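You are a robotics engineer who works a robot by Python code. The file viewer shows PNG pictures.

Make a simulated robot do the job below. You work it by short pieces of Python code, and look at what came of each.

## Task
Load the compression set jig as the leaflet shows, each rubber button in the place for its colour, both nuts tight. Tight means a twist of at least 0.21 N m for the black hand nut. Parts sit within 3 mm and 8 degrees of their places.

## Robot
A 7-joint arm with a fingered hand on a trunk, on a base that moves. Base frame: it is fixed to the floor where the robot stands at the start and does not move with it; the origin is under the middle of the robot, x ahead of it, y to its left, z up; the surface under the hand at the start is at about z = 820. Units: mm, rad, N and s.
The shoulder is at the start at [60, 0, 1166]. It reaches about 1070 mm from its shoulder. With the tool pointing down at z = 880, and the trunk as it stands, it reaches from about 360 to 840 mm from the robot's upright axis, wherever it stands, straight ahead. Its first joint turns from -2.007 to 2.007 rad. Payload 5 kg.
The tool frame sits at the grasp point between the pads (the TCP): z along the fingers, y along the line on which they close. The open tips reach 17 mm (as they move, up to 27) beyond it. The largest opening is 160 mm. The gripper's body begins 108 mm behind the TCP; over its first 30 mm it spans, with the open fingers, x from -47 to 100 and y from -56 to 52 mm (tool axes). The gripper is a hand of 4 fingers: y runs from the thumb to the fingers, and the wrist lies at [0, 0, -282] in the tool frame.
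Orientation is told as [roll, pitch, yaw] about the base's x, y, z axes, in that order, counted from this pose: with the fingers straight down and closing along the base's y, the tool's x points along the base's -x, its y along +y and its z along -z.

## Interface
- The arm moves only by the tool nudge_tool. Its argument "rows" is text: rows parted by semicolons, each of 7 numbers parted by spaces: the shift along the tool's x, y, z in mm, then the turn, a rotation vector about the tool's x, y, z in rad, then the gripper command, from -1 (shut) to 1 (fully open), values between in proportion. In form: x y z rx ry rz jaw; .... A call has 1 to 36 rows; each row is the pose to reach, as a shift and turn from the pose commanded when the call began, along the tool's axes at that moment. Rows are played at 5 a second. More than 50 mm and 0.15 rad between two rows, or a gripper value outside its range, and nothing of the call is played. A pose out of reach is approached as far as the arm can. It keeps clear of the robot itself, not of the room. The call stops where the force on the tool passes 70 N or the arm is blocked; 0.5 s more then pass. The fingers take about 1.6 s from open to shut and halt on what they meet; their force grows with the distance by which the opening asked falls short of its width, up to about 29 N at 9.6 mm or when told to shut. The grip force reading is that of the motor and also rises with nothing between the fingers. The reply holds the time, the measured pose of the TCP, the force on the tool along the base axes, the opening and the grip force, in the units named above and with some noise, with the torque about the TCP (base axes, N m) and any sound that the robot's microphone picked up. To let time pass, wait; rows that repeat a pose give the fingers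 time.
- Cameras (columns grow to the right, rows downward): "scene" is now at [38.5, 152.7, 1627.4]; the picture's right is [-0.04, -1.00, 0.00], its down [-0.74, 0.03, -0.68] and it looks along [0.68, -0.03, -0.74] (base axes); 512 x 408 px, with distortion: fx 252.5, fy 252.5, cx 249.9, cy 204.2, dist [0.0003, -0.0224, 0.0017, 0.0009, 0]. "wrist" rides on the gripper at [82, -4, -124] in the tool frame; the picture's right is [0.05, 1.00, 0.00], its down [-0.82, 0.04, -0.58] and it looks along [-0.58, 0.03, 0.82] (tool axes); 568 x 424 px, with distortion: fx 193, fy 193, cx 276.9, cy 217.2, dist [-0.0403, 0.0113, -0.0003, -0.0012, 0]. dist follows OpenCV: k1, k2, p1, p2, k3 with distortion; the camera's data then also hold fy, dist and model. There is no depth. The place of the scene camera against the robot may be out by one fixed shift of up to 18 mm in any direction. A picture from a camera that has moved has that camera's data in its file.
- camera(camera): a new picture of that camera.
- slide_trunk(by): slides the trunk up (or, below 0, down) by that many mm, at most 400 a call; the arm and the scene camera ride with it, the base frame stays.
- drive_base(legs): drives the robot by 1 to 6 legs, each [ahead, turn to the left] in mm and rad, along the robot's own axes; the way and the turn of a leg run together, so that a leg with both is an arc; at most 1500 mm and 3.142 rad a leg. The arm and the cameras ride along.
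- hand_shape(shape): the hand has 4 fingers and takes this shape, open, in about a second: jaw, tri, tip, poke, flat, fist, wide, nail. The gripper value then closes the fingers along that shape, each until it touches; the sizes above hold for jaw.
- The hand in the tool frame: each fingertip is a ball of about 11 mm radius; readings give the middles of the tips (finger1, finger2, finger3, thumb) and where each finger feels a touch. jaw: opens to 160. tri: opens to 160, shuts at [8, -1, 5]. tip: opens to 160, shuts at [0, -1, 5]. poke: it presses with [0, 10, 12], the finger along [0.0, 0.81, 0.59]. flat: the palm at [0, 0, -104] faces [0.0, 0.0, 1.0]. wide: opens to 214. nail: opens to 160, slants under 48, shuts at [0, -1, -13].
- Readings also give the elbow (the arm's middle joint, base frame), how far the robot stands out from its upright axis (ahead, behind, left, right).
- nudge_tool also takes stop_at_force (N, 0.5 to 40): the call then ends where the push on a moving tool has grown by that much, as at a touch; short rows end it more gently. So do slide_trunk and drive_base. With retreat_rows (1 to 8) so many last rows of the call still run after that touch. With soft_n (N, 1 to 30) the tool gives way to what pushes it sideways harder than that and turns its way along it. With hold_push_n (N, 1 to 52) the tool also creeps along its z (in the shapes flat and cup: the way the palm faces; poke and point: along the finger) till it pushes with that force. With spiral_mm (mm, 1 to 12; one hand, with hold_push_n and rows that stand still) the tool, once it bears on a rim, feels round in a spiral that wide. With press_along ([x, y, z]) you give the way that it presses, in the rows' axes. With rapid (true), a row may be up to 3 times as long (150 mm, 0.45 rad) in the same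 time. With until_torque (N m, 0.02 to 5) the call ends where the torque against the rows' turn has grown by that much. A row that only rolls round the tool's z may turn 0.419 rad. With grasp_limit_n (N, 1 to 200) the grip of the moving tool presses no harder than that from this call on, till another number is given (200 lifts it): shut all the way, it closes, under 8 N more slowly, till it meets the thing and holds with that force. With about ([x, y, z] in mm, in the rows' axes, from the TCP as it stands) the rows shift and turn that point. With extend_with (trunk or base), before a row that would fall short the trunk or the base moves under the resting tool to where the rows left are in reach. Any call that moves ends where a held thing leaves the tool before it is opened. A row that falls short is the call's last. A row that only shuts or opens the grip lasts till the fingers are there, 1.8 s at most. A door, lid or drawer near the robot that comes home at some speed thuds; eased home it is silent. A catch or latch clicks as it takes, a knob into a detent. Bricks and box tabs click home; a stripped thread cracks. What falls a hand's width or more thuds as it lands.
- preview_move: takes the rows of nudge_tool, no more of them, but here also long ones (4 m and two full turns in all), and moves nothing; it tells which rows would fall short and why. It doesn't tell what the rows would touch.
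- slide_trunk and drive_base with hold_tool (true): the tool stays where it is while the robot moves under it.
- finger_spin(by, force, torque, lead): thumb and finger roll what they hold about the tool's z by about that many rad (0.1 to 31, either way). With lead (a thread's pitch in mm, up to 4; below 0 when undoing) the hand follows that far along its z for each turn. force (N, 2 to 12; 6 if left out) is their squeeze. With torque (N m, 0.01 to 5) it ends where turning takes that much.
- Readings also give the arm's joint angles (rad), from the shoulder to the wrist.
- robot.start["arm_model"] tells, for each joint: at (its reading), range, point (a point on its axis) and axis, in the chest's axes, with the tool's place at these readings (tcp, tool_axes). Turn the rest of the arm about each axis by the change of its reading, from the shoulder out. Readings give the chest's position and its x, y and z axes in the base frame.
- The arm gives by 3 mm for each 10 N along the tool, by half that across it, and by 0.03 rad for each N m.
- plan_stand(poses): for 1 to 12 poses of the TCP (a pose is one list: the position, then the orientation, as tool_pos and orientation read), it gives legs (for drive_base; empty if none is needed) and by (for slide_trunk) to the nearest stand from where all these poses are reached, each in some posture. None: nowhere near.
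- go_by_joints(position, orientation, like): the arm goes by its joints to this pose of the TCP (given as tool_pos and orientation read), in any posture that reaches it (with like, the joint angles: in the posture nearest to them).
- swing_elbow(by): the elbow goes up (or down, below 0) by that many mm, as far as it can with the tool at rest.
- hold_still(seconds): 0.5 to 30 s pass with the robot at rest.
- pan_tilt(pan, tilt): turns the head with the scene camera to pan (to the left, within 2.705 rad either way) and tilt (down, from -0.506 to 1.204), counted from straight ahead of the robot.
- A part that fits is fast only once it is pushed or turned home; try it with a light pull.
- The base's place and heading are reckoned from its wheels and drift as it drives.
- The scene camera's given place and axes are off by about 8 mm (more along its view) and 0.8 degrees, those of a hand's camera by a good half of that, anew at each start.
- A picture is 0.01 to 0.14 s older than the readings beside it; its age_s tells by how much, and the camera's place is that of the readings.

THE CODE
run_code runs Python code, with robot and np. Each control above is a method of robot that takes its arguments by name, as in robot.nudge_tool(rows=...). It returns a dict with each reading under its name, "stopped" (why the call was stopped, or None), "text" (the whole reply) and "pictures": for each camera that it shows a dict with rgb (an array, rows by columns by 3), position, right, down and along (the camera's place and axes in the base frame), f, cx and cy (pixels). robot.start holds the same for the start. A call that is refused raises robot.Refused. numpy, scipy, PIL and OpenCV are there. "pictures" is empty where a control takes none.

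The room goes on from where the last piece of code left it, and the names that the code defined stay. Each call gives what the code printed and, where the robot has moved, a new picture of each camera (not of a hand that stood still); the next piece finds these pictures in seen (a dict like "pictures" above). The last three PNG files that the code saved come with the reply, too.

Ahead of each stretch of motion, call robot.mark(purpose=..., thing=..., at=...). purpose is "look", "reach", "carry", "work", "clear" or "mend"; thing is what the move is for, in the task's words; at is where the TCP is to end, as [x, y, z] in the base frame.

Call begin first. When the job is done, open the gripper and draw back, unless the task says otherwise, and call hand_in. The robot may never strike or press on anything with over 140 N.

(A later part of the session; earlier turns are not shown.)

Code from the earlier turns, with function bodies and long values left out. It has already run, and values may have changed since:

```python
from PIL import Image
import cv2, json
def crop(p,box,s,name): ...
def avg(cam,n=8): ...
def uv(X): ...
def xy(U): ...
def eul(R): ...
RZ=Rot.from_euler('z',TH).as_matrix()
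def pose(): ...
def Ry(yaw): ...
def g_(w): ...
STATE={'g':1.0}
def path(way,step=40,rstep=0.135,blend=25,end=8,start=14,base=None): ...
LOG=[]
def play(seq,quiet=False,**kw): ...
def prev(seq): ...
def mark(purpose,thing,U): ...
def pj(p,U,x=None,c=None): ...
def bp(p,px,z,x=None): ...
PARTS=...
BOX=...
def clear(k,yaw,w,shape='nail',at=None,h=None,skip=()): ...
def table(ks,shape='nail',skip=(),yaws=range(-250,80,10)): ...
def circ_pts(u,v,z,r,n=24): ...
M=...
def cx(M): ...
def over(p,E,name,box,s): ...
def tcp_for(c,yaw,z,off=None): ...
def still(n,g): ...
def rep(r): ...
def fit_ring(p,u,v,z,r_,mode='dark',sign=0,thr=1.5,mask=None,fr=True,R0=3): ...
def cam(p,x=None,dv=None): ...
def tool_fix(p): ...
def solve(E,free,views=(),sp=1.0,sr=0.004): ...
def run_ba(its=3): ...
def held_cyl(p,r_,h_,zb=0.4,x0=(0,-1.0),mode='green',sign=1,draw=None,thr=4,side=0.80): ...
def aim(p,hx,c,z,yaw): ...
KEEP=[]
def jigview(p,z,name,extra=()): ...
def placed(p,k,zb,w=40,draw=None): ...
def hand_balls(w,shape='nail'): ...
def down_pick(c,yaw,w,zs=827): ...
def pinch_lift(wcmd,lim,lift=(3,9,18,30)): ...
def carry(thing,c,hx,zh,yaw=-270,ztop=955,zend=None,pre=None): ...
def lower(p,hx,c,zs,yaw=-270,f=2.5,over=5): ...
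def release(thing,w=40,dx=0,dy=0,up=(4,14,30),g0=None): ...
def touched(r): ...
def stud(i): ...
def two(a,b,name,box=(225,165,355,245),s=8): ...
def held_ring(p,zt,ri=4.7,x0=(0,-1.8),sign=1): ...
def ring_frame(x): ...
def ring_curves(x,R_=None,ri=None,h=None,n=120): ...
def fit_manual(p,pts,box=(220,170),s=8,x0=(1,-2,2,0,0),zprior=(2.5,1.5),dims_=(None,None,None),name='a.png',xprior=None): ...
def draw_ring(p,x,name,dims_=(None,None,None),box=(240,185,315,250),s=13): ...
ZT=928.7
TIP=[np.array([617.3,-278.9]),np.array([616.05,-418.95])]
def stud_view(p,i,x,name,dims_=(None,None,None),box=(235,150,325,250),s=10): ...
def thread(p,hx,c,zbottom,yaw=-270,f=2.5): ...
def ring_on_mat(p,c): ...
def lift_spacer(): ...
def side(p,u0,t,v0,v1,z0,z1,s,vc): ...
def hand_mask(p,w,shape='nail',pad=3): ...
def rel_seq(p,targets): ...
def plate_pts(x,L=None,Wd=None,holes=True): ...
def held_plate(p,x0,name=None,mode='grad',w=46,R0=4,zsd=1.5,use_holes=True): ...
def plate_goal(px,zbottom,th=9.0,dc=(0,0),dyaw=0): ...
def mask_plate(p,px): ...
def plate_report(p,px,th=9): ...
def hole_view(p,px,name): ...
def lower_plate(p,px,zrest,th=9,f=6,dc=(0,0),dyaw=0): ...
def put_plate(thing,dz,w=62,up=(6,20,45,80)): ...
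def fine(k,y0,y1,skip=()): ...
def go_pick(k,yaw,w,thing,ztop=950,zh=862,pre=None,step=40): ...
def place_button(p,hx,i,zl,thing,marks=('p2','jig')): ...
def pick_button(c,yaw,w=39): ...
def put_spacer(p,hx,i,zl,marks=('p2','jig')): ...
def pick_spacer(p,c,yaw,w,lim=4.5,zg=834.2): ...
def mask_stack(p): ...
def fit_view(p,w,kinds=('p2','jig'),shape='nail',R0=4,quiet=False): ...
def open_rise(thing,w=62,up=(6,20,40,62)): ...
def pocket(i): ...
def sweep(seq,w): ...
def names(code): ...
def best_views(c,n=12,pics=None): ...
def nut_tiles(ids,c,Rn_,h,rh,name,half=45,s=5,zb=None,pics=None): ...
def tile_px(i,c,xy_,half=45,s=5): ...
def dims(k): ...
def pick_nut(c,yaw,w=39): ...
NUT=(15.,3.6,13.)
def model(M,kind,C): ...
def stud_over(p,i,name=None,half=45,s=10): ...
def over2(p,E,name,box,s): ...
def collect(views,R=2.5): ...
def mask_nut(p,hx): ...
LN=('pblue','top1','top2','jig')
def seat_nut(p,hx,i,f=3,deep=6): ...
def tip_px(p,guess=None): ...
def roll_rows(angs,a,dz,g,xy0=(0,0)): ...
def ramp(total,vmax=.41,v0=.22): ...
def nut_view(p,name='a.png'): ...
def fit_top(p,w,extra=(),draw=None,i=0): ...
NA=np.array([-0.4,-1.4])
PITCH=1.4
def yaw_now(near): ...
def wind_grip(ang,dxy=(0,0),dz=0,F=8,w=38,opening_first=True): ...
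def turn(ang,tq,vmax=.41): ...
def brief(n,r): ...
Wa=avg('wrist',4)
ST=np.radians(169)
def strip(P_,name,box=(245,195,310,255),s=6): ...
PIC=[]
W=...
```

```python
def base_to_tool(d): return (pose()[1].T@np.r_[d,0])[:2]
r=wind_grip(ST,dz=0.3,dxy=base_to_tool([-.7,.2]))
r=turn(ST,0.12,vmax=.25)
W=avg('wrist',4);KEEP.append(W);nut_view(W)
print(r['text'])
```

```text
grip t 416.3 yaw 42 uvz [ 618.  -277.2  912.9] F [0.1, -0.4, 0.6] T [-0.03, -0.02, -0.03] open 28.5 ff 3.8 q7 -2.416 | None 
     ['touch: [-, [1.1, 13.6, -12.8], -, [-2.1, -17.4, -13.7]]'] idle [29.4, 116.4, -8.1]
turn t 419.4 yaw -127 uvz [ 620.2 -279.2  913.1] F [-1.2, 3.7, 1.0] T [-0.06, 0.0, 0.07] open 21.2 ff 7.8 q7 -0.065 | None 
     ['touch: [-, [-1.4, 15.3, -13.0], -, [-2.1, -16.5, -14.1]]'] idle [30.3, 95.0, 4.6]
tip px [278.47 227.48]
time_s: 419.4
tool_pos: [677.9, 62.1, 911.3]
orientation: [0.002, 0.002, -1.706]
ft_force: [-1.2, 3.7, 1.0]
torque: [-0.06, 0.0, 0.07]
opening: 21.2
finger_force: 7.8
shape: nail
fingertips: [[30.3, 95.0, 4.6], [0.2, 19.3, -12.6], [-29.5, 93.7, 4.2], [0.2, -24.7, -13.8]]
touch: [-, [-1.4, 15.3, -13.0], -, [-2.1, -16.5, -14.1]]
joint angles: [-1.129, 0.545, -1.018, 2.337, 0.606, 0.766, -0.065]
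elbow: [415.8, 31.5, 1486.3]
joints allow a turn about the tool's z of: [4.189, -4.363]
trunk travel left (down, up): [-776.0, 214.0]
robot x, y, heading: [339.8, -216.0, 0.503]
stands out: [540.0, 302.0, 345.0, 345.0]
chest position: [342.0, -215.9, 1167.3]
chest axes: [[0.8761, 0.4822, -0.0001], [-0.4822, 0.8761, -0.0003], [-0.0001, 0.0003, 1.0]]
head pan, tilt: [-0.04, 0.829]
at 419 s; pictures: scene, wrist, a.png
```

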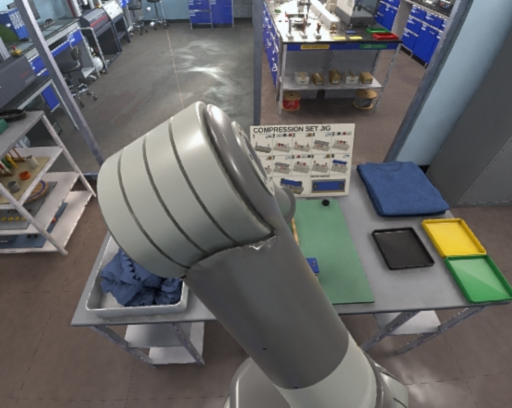

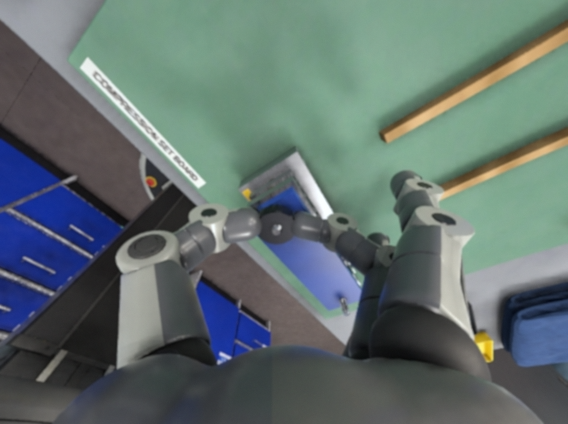

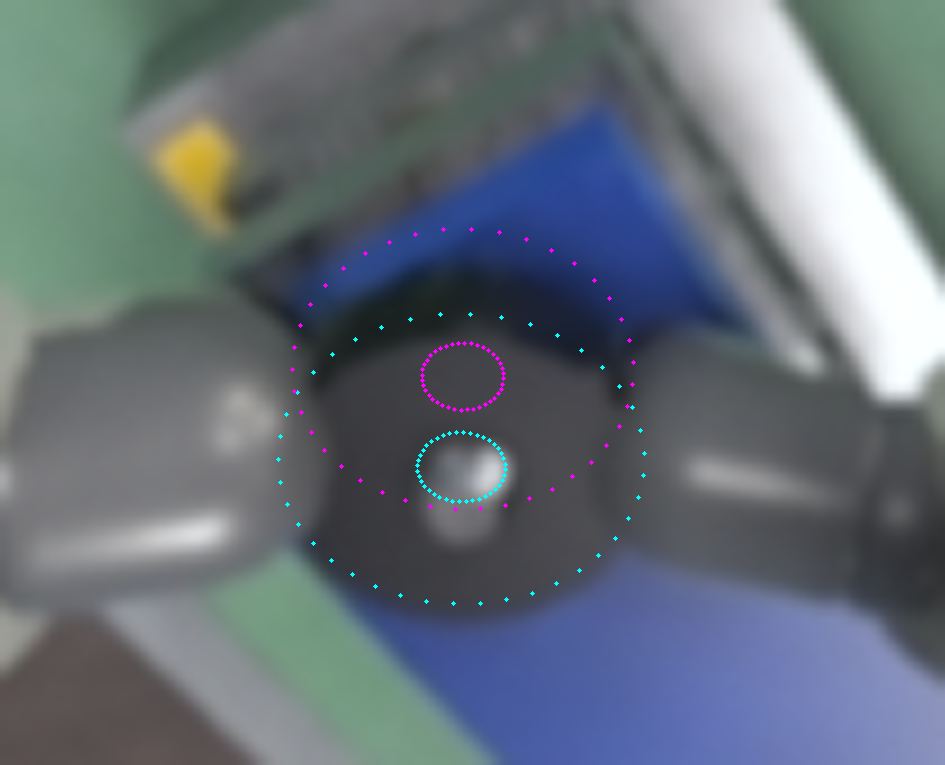

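```python
W=avg('wrist',12);KEEP.append(W)
def nut_fit(p,i=0,name=None,w=28):
    Pu,a=fit_top(p,w)
    T=[]
    box=(235,170,320,255);s=7
    im=(255*(cv2.resize(p['rgb'][box[1]:box[3],box[0]:box[2]],None,fx=s,fy=s,interpolation=cv2.INTER_CUBIC)/255.)**.6).astype(np.uint8)
    im0=im.copy()
    for z,rr,col,n in((ZT,2.8,(255,0,0),14),(924.4,14.5,(0,255,255),36),(924.4,3.8,(0,255,255),14),(911.4,14.5,(255,0,255),36)):
        for b_ in pj(p,circ_pts(*TIP[i],z,rr,n)[0]): cv2.circle(im,(int((b_[0]-box[0]+.5)*s),int((b_[1]-box[1]+.5)*s)),1,col,-1)
    for b_ in pj(p,model(M,'pblue',None)[0]): 
        if np.abs(b_).max()<2000: cv2.circle(im,(int((b_[0]-box[0]+.5)*s),int((b_[1]-box[1]+.5)*s)),1,(255,255,0),-1)
    return np.vstack([im0,im])
Image.fromarray(np.hstack([nut_fit(PIC[-1]),nut_fit(W)])).save('a.png')
```

```text
view [-2.11 -0.06  1.18] [ 0.3  -0.4   0.08] [('top1', 21, 0.28), ('jig', 11, 0.24), ('pblue', 16, 0.15)]
TCP [ 619.58 -278.49  914.69] stud tip in tool [ -2.07  -1.22 -14.04] px [275.88 229.48]
view [-0.58  1.27  0.7 ] [ 0.26 -0.37  0.14] [('top1', 21, 0.32), ('jig', 11, 0.18), ('pblue', 31, 0.2)]
TCP [ 619.65 -277.95  913.75] stud tip in tool [ -2.53  -1.   -14.97] px [276.14 230.78]
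at 419 s; pictures: a.png
```

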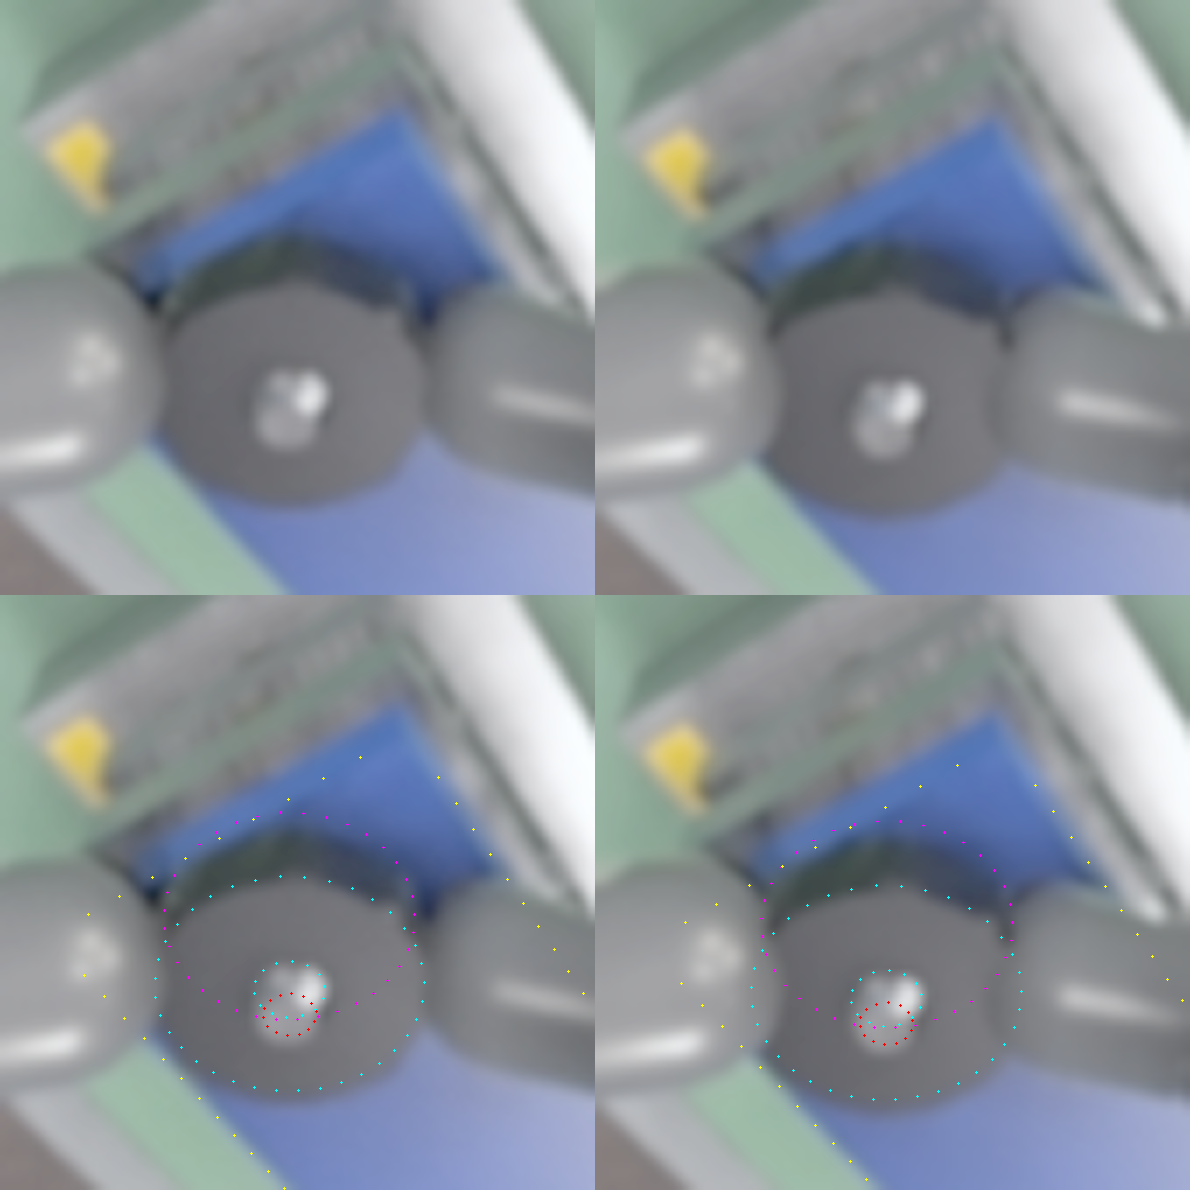

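```python
def wind_grip(ang,dxy=(0,0),dz=0,F=8,w=38,opening_first=True,wait=1):
    an=ramp(-ang,v0=min(.22,ang/3));fr=an/an[-1]
    rows=(['0 0 0 0 0 0 %.4f'%g_(w)] if opening_first else [])+roll_rows(an,NA,dz*fr,g_(w),np.outer(fr,dxy))
    last=rows[-1].rsplit(' ',1)[0];rows+=[last+' -1']*wait
    r=robot.nudge_tool(rows='; '.join(rows),rapid=True,grasp_limit_n=F);STATE['g']=-1;brief('grip',r);return r
r=wind_grip(ST,dz=-0.7+0.9,wait=2)
NA=np.array([0.3,-1.4])
r=turn(ST,0.12,vmax=.3)
W=avg('wrist',8);KEEP.append(W);Image.fromarray(nut_fit(W)).save('a.png')
```

```text
grip t 424.1 yaw 42 uvz [ 618.1 -277.4  911.6] F [-1.4, 2.0, 0.9] T [0.01, 0.04, -0.12] open 32.2 ff 8.4 q7 -2.386 | None 
     ['touch: [-, [6.0, 21.0, -0.6], -, [-2.2, -20.3, -13.1]]'] idle [30.4, 106.9, -0.4]
turn t 427.1 yaw -127 uvz [ 619.  -281.9  911.9] F [0.3, -0.7, 0.6] T [0.0, 0.03, 0.11] open 19.9 ff 8.2 q7 -0.059 | stopped in row 11: the torque grew by the amount asked; the commanded pose is now the measured one 
     ['touch: [-, [-1.5, 15.1, -12.1], -, [0.4, -17.2, -12.2]]'] idle [29.7, 106.1, 0.0]
view [-1.64  1.5   1.38] [ 0.25 -0.35  0.11] [('top1', 21, 0.29), ('jig', 11, 0.15), ('pblue', 24, 0.16)]
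TCP [ 617.41 -280.38  913.32] stud tip in tool [  0.79  -0.57 -15.38] px [276.95 227.6 ]
at 427 s; pictures: scene, wrist, a.png
```

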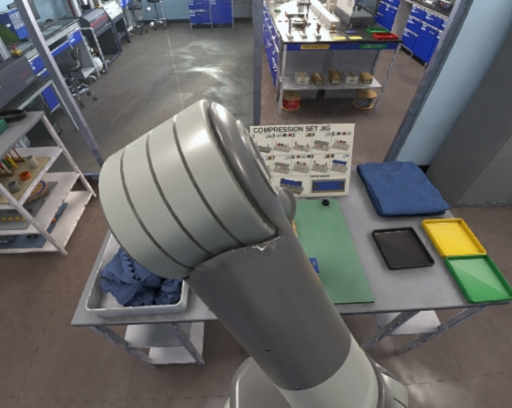

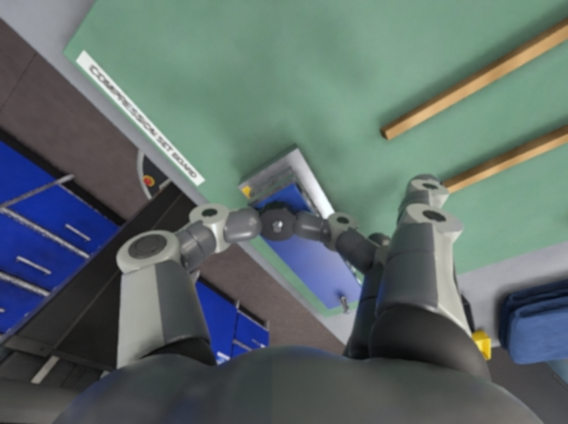

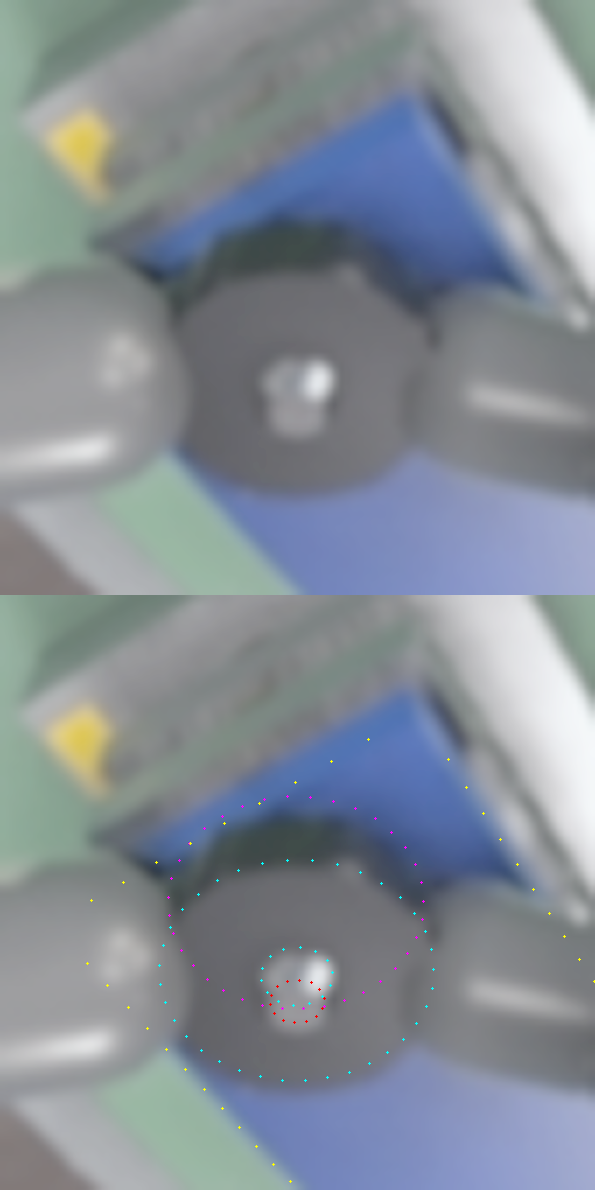

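```python
table(['nutB'],yaws=range(-40,71,10))
def sweep_all(seq,w,skip=()):
    B=hand_balls(w,'nail');best=(99,None,None)
    for j,(P_,R_,g_2) in enumerate(seq):
        X=(B[:,:3]@R_.T+P_)@RZ;X[:,2]-=M['zm']
        for n,b in BOX.items():
            if n in skip: continue
            dh=np.hypot(np.maximum(0,np.maximum(b[0]-X[:,0],X[:,0]-b[1])),np.maximum(0,np.maximum(b[2]-X[:,1],X[:,1]-b[3])))
            d=(np.hypot(dh,np.maximum(X[:,2]-b[4],0))-B[:,3]).min()
            if d<best[0]: best=(round(d,1),n,j)
    return best
for sc,i,a,d,el in best_views(PARTS['nutB'],6): print(i,np.round(a),round(d),round(el))
YB=15;t=tcp_for(PARTS['nutB'],YB,864);P,R=pose();U=uv(P)
way=[((U[0],U[1],948),R,38),((720,-380,950),Ry(-50),39),((t[0]-25,t[1]+15,930),Ry(YB),39),((t[0],t[1],890),Ry(YB),39),(t,Ry(YB),39)]
seq=path(way,blend=15,start=6);print(len(seq),sweep_all(seq[4:],39),sweep(seq[3:],39))
prev(seq+[(xy(np.array([t[0],t[1],831])),Ry(YB),g_(39))])
nut_tiles([i for sc,i,a,d,el in best_views(PARTS['nutB'],6)],PARTS['nutB'],15,13,3.5,'a.png')
```

```text
-40  -30  -20  -10    0   10   20   30   40   50   60   70
nutB   -16  -15  -14   -8    7   15   16   10    3   -3   -9  -12
70 [138. 207.] 216 43
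69 [137. 205.] 216 43
12 [178. 270.] 260 34
11 [178. 270.] 260 35
167 [116. 307.] 529 22
168 [116. 307.] 529 22
24 (np.float64(29.4), 'bat2', 19) 20.09185090157169
every row is in reach
fingertips at the last pose, as now bent (base frame): [[994.0, 31.0, 830.0], [1076.0, -10.0, 842.0], [1045.0, 65.0, 826.0], [1107.0, -42.0, 844.0]]
at 427 s; pictures: scene, wrist, a.png
```

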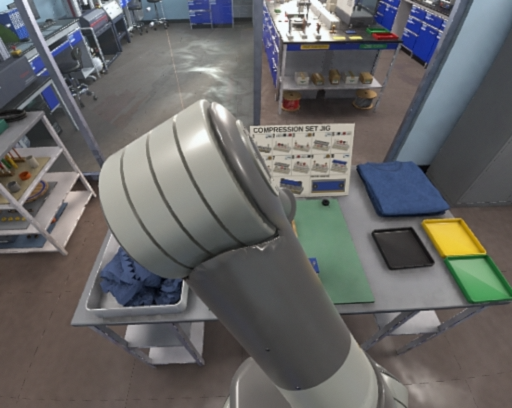

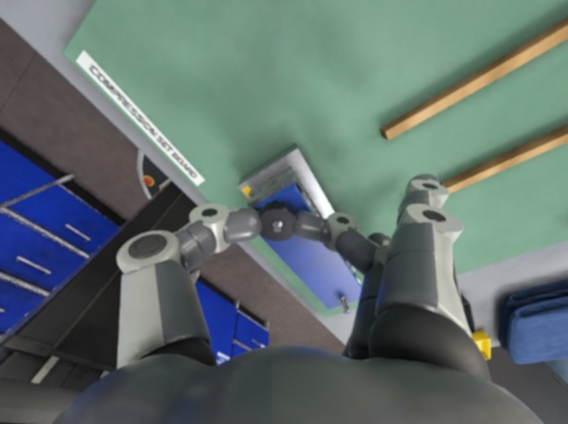

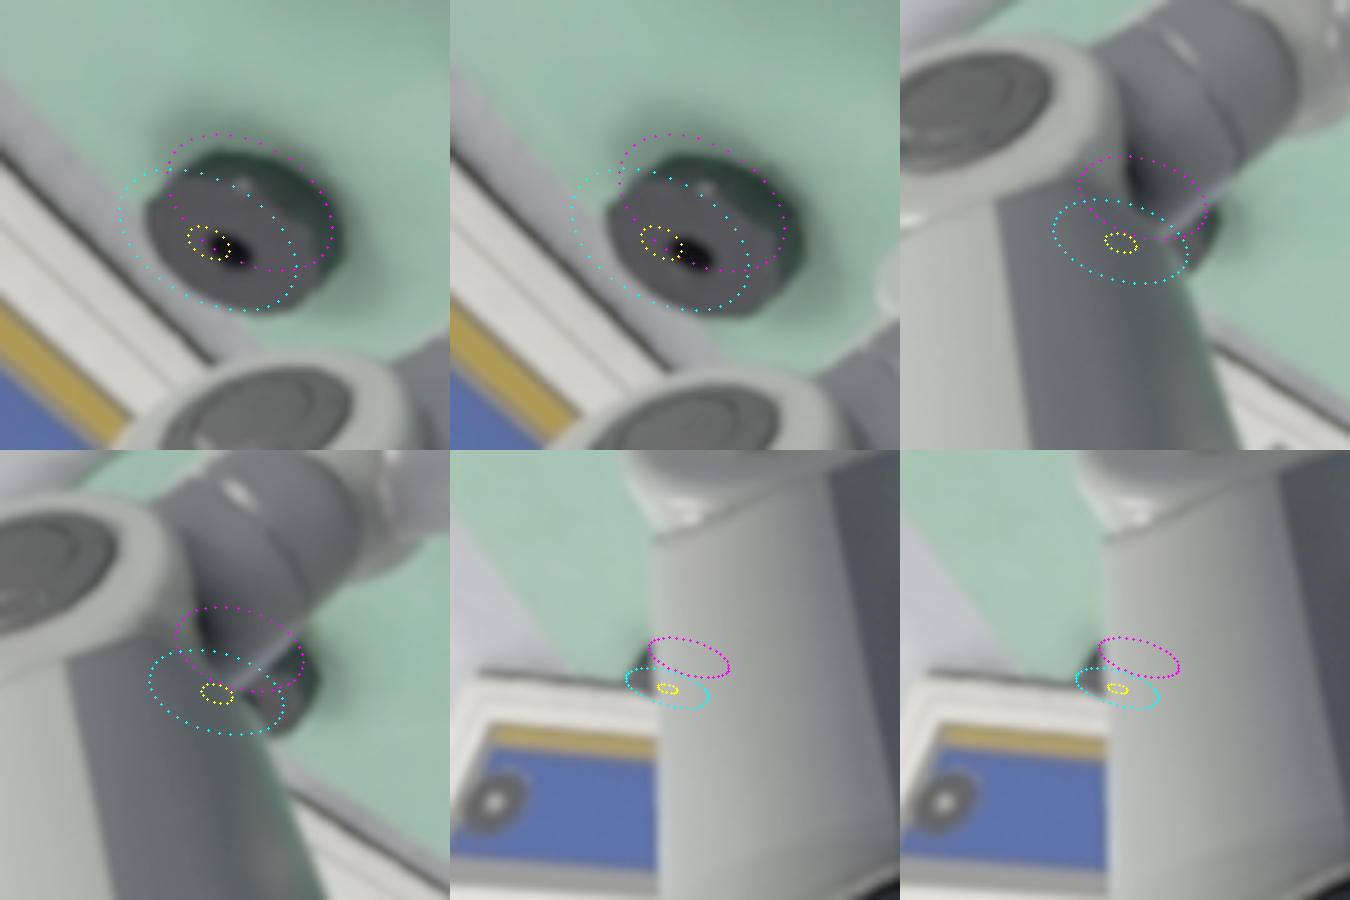

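```python
cB=np.mean([bp(KEEP[i],tile_px(i,PARTS['nutB'],a),844.2)[:2] for i,a in((70,(231,250)),(69,(242,255)))],0);print(cB)
PARTS['nutB']=list(cB);print(clear('nutB',YB,39))
t=tcp_for(cB,YB,864);P,R=pose();U=uv(P)
mark('clear','black hand nut',(U[0],U[1],945))
r=rep(robot.nudge_tool(rows='; '.join('0 0 %.1f 0 0 0 %.4f'%(-z,g_(38)) for z in(0,4,14,26))));STATE['g']=g_(38)
Wl=avg('wrist',8);KEEP.append(Wl)
mark('reach','black hand nut',(t[0],t[1],831))
P,R=pose();U=uv(P)
way=[((U[0]+15,U[1]-10,950),Ry(-118),38),((720,-380,950),Ry(-50),39),((t[0]-25,t[1]+15,930),Ry(YB),39),((t[0],t[1],890),Ry(YB),39),(t,Ry(YB),39)]
seq=path(way,blend=15,start=10);print(len(seq),sweep_all(seq[1:],39),sweep(seq,39))
r=play(seq);W=avg('wrist',8);KEEP.append(W)
f_=fit_ring(W,*cB,M['zm']+13,3.6,'lum',1,3,R0=4);print(f_)
nut_tiles([W],f_[0][:2],15,13,3.5,'a.png',half=35,s=12)
```

```text
[ 935.06 -554.92]
(np.float64(11.833323308656471), 'bat2')
t 429.4 stopped None F [-0.1, -0.5, 0.3] T [-0.04, -0.02, 0.02] open 37.0 ff 0.1
  tips [[30.1, 125.1, -14.7], [0.2, 29.9, -11.0], [-29.9, 124.8, -15.2], [-0.1, -30.7, -13.9]]
TCP uvz [ 618.2  -281.67  937.81] rpy deg [   0.77    0.03 -126.79]
22 (np.float64(27.4), 'bat2', 20) 19.143635149898117
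rows 22 t 434.3 stopped None F [0.6, 0.5, 1.0] T [0.0, 0.02, 0.02] open 37.0 ff 0.0
  tips [[30.1, 125.1, -14.7], [0.2, 29.9, -11.0], [-29.9, 124.8, -15.2], [-0.1, -30.7, -13.9]] q [0.12, 1.093, -0.297, 1.058, -0.026, 1.216, -2.599]
  > joints allow a turn about the tool's z of: [6.283, -0.698]
TCP uvz [ 935.5  -552.73  861.02] rpy deg [ 0.3   0.2  14.86]
(array([ 936.67, -554.29,    3.85]), 36, 0.18)
at 434 s; pictures: scene, wrist, a.png
```

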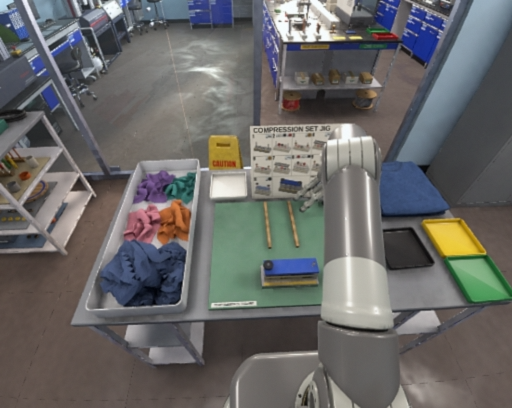

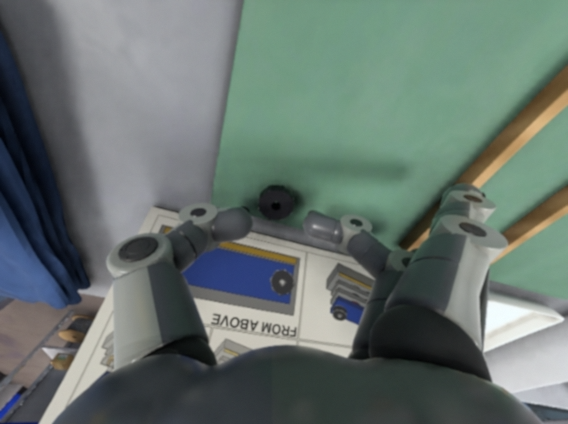

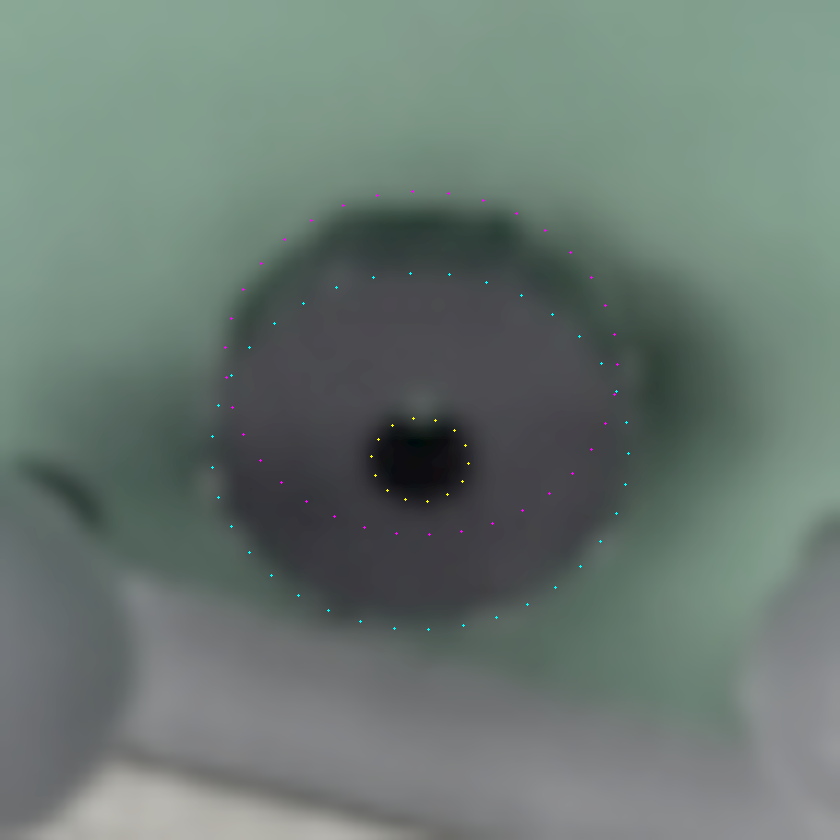

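```python
S=avg('scene',12);crop(S,(250,245,330,300),12,'b.png')
W,r=pick_nut(np.array([936.1,-554.4]),YB)
hx=held_ring(W,-12.0,3.7,sign=1)
draw_ring(W,[hx[0],hx[1],0.5,0,0],'a.png',NUT)
```

```text
rows 7 t 436.4 stopped stopped in row 7: the force on the tool changed by as much as was asked; the commanded pose now lies on the row's line, as far along as the tool got F [0.6, -0.7, -0.7] T [-0.01, 0.03, 0.01] open 38.8 ff 0.1
  tips [[30.1, 125.1, -14.7], [0.1, 29.9, -11.8], [-29.9, 124.8, -15.2], [0.4, -32.4, -14.2]] q [0.131, 1.136, -0.281, 1.051, -0.012, 1.168, -2.581]
  > touch: [-, [-0.9, 23.3, -1.6], -, -]
  > joints allow a turn about the tool's z of: [6.283, -0.698]
  > stopped in row 7: the force on the tool changed by as much as was asked; the commanded pose now lies on the row's line, as far along as the tool got
TCP uvz [ 935.3  -554.13  832.2 ] rpy deg [ 0.29  0.07 14.86]
t 438.5 stopped None F [-1.8, 2.9, 5.2] T [0.58, 0.48, 0.06] open 25.1 ff 5.7
  tips [[29.6, 113.5, -5.6], [-0.8, 22.2, -11.9], [-30.4, 114.2, -6.0], [-0.5, -27.2, -14.4]]
  > mean force: [-2.19, 1.92, 5.36]
  > touch: [[30.0, 112.5, 3.0], [-0.2, 13.3, -12.0], [-29.9, 114.2, 3.2], [0.1, -16.6, -14.2]]
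TCP uvz [ 935.89 -550.79  833.12] rpy deg [ 1.37 -0.08 14.87]
t 439.8 stopped None F [0.5, -0.2, 0.0] T [-0.01, -0.01, -0.01] open 24.8 ff 5.8
  tips [[30.3, 95.2, 3.7], [-0.8, 22.2, -11.9], [-29.6, 97.7, 2.4], [-0.5, -27.2, -14.4]]
  > touch: [-, [-0.5, 12.4, -11.7], -, [0.0, -16.9, -14.5]]
TCP uvz [ 935.95 -552.38  860.83] rpy deg [-0.06 -0.18 14.97]
ring in tool [-1.8  -1.54  3.95] 32 rms 0.09
at 440 s; pictures: scene, wrist, b.png, a.png
```

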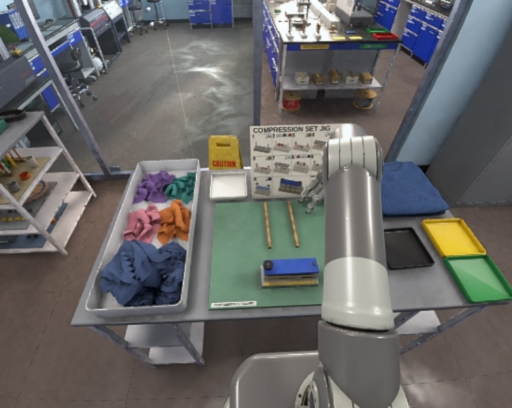

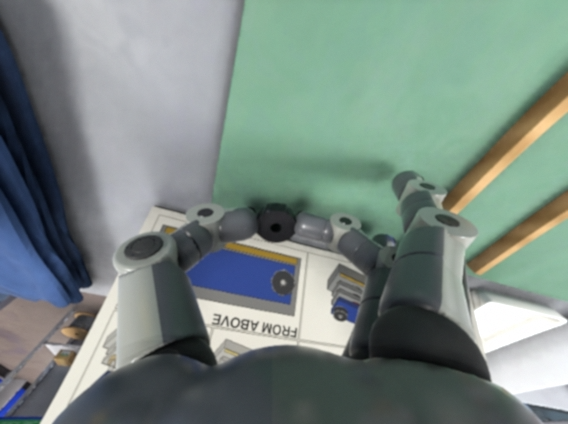

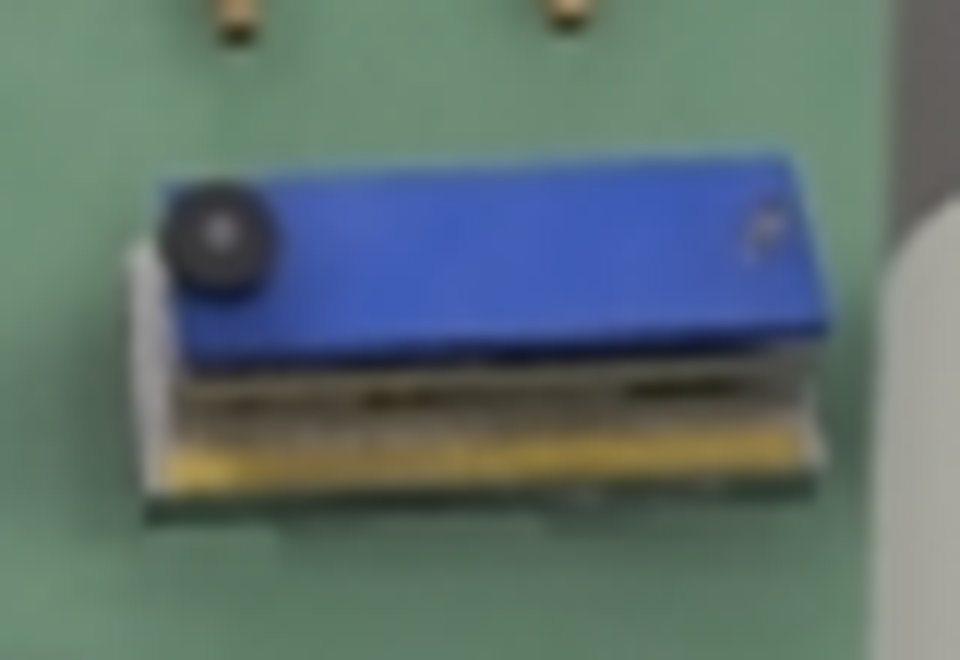

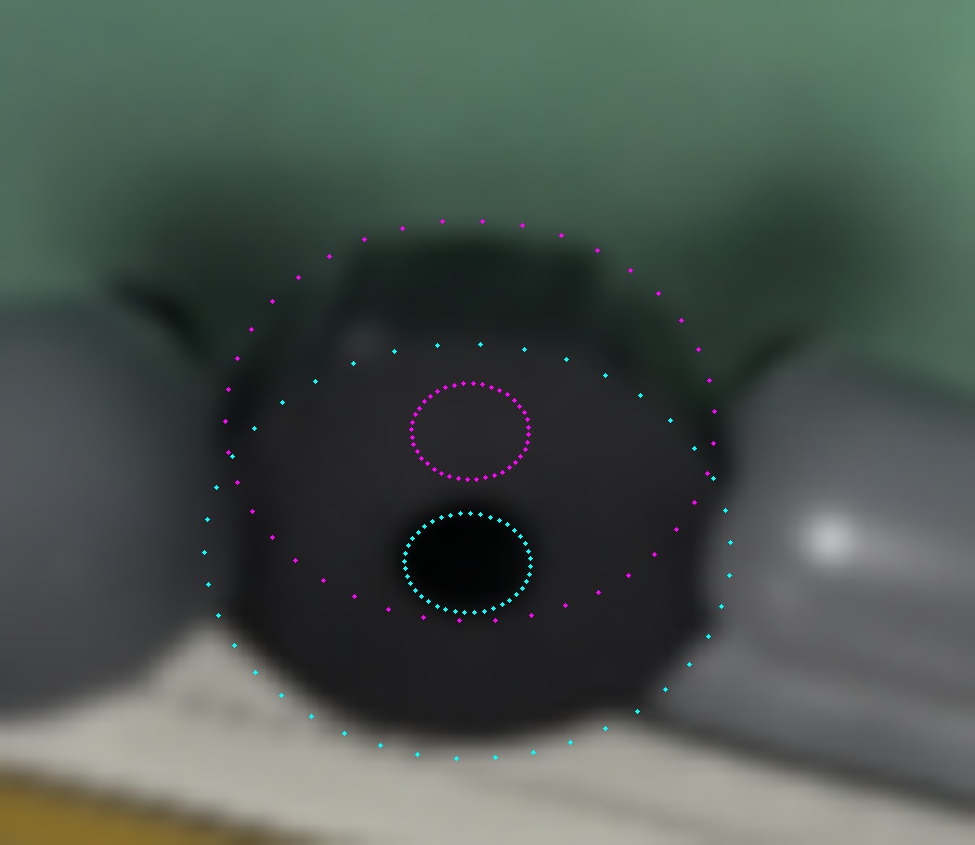

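```python
hx=np.array([-1.4,-1.55,0.4]);PARTS.pop('nutB');Y2=-54
P,R=pose();U=uv(P);t=tcp_for(TIP[1],Y2,ZT+11,(hx[0],hx[1],0))
way=[((U[0]-10,U[1],900),R,None),((U[0]-110,U[1]+45,953),Ry(5),None),((t[0]+25,t[1]-8,953),Ry(Y2),None),((t[0],t[1],948),Ry(Y2),None),(t,Ry(Y2),None)]
seq=path(way,blend=15,step=36);print(len(seq),sweep_all(seq,28),sweep(seq,28))
mark('carry','black hand nut',(t[0],t[1],918))
r=play(seq);W=avg('wrist',8);KEEP.append(W)
mask_nut(W,hx);E=fit_view(W,28,LN)
print(held_ring(W,-12.0,3.7,sign=1))
over2(W,E,'b.png',(140,40,540,340),3)
stud_view(W,1,[*hx,0,0],'a.png',NUT)
```

```text
15 (np.float64(27.5), 'stack', 14) 16.805410981264632
rows 15 t 443.3 stopped None F [0.6, -0.6, -1.1] T [0.02, 0.0, 0.02] open 24.8 ff 6.5
  tips [[30.4, 93.9, 4.9], [-0.8, 22.2, -11.9], [-30.0, 95.5, 4.1], [-0.5, -27.2, -14.4]] q [-0.499, 0.311, -0.705, 2.349, 0.18, 0.684, -1.304]
  > touch: [-, [0.2, 13.7, -11.9], -, [0.1, -16.1, -13.3]]
  > joints allow a turn about the tool's z of: [5.934, -2.793]
TCP uvz [ 614.92 -420.23  939.3 ] rpy deg [ -0.35   0.03 -53.59]
view [-1.74  0.9   0.17] [ 0.28 -0.45 -0.06] [('top1', 11, 0.11), ('pblue', 36, 0.2)]
ring in tool [-1.95 -1.51  3.85] 32 rms 0.06
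[ -1.95  -1.51 -12.  ]
at 443 s; pictures: scene, wrist, b.png, a.png
```

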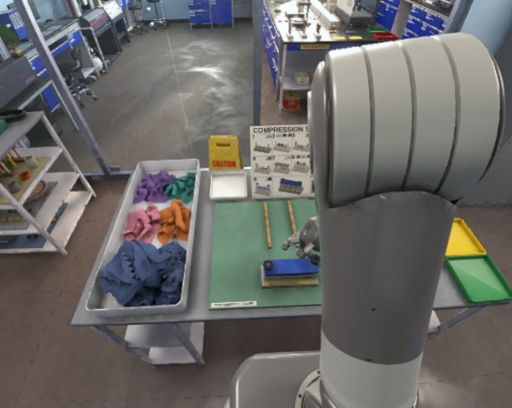

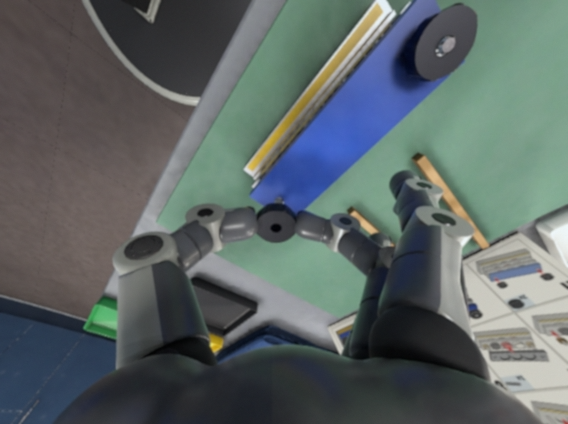

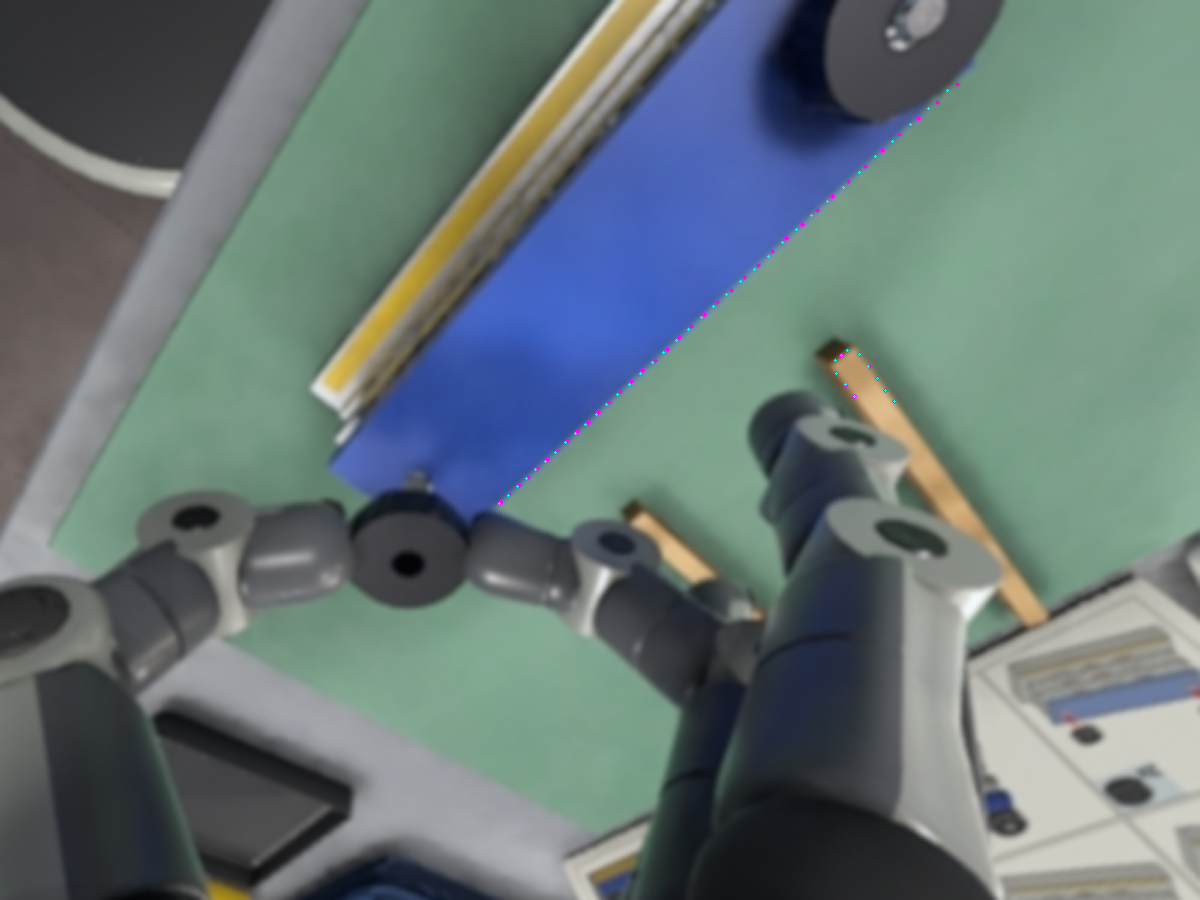

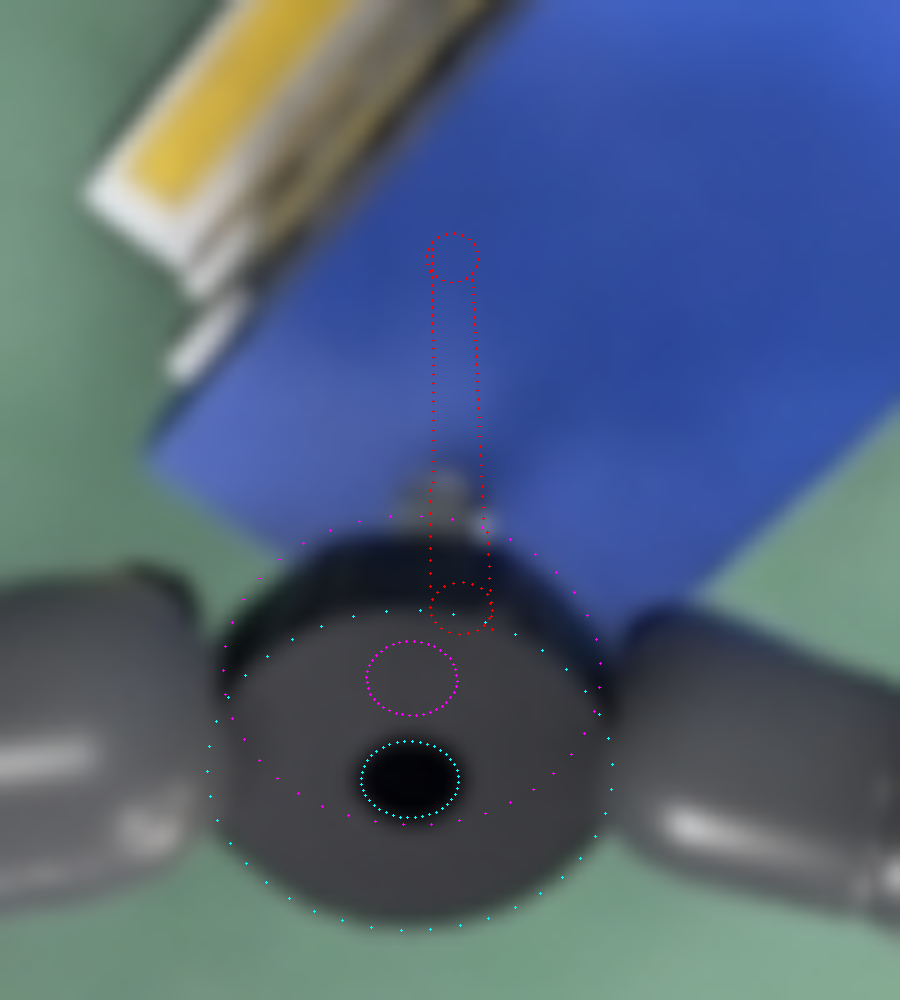

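```python
W=avg('wrist',16);KEEP.append(W)
def zoom(p,c,half,s):
    x0,y0=int(c[0])-half,int(c[1])-half
    return (255*(cv2.resize(p['rgb'][y0:y0+2*half,x0:x0+2*half],None,fx=s,fy=s,interpolation=cv2.INTER_CUBIC)/255.)**.7).astype(np.uint8)
Image.fromarray(np.hstack([zoom(W,(446,44),20,15),zoom(W,(279,200),20,15)])).save('a.png')
nom=np.zeros((424,568),np.uint8)
E=[]
for k_ in('top1','top2'):
    X,N,T=model(M,k_,cam(W)[0]);print(k_,np.round(pj(W,X)[[0,4,8,9,13,17,19]]).tolist())
X,N,T=model(M,'jig',cam(W)[0])
im=cv2.resize(W['rgb'][0:260,200:500],None,fx=4,fy=4,interpolation=cv2.INTER_CUBIC)
for k_ in('top1','top2','jig'):
    for b_ in pj(W,model(M,k_,cam(W)[0])[0]):
        if np.abs(b_).max()<2000: cv2.circle(im,(int((b_[0]-200+.5)*4),int((b_[1]+.5)*4)),2,(255,0,255),-1)
Image.fromarray(im).save('b.png')
```

```text
top1 [[428.0, 157.0], [439.0, 173.0], [450.0, 187.0], [420.0, 163.0], [431.0, 179.0], [442.0, 193.0], [422.0, 157.0]]
top2 [[358.0, 211.0], [371.0, 223.0], [382.0, 233.0], [352.0, 216.0], [365.0, 227.0], [377.0, 237.0], [353.0, 212.0]]
at 443 s; pictures: a.png, b.png
```

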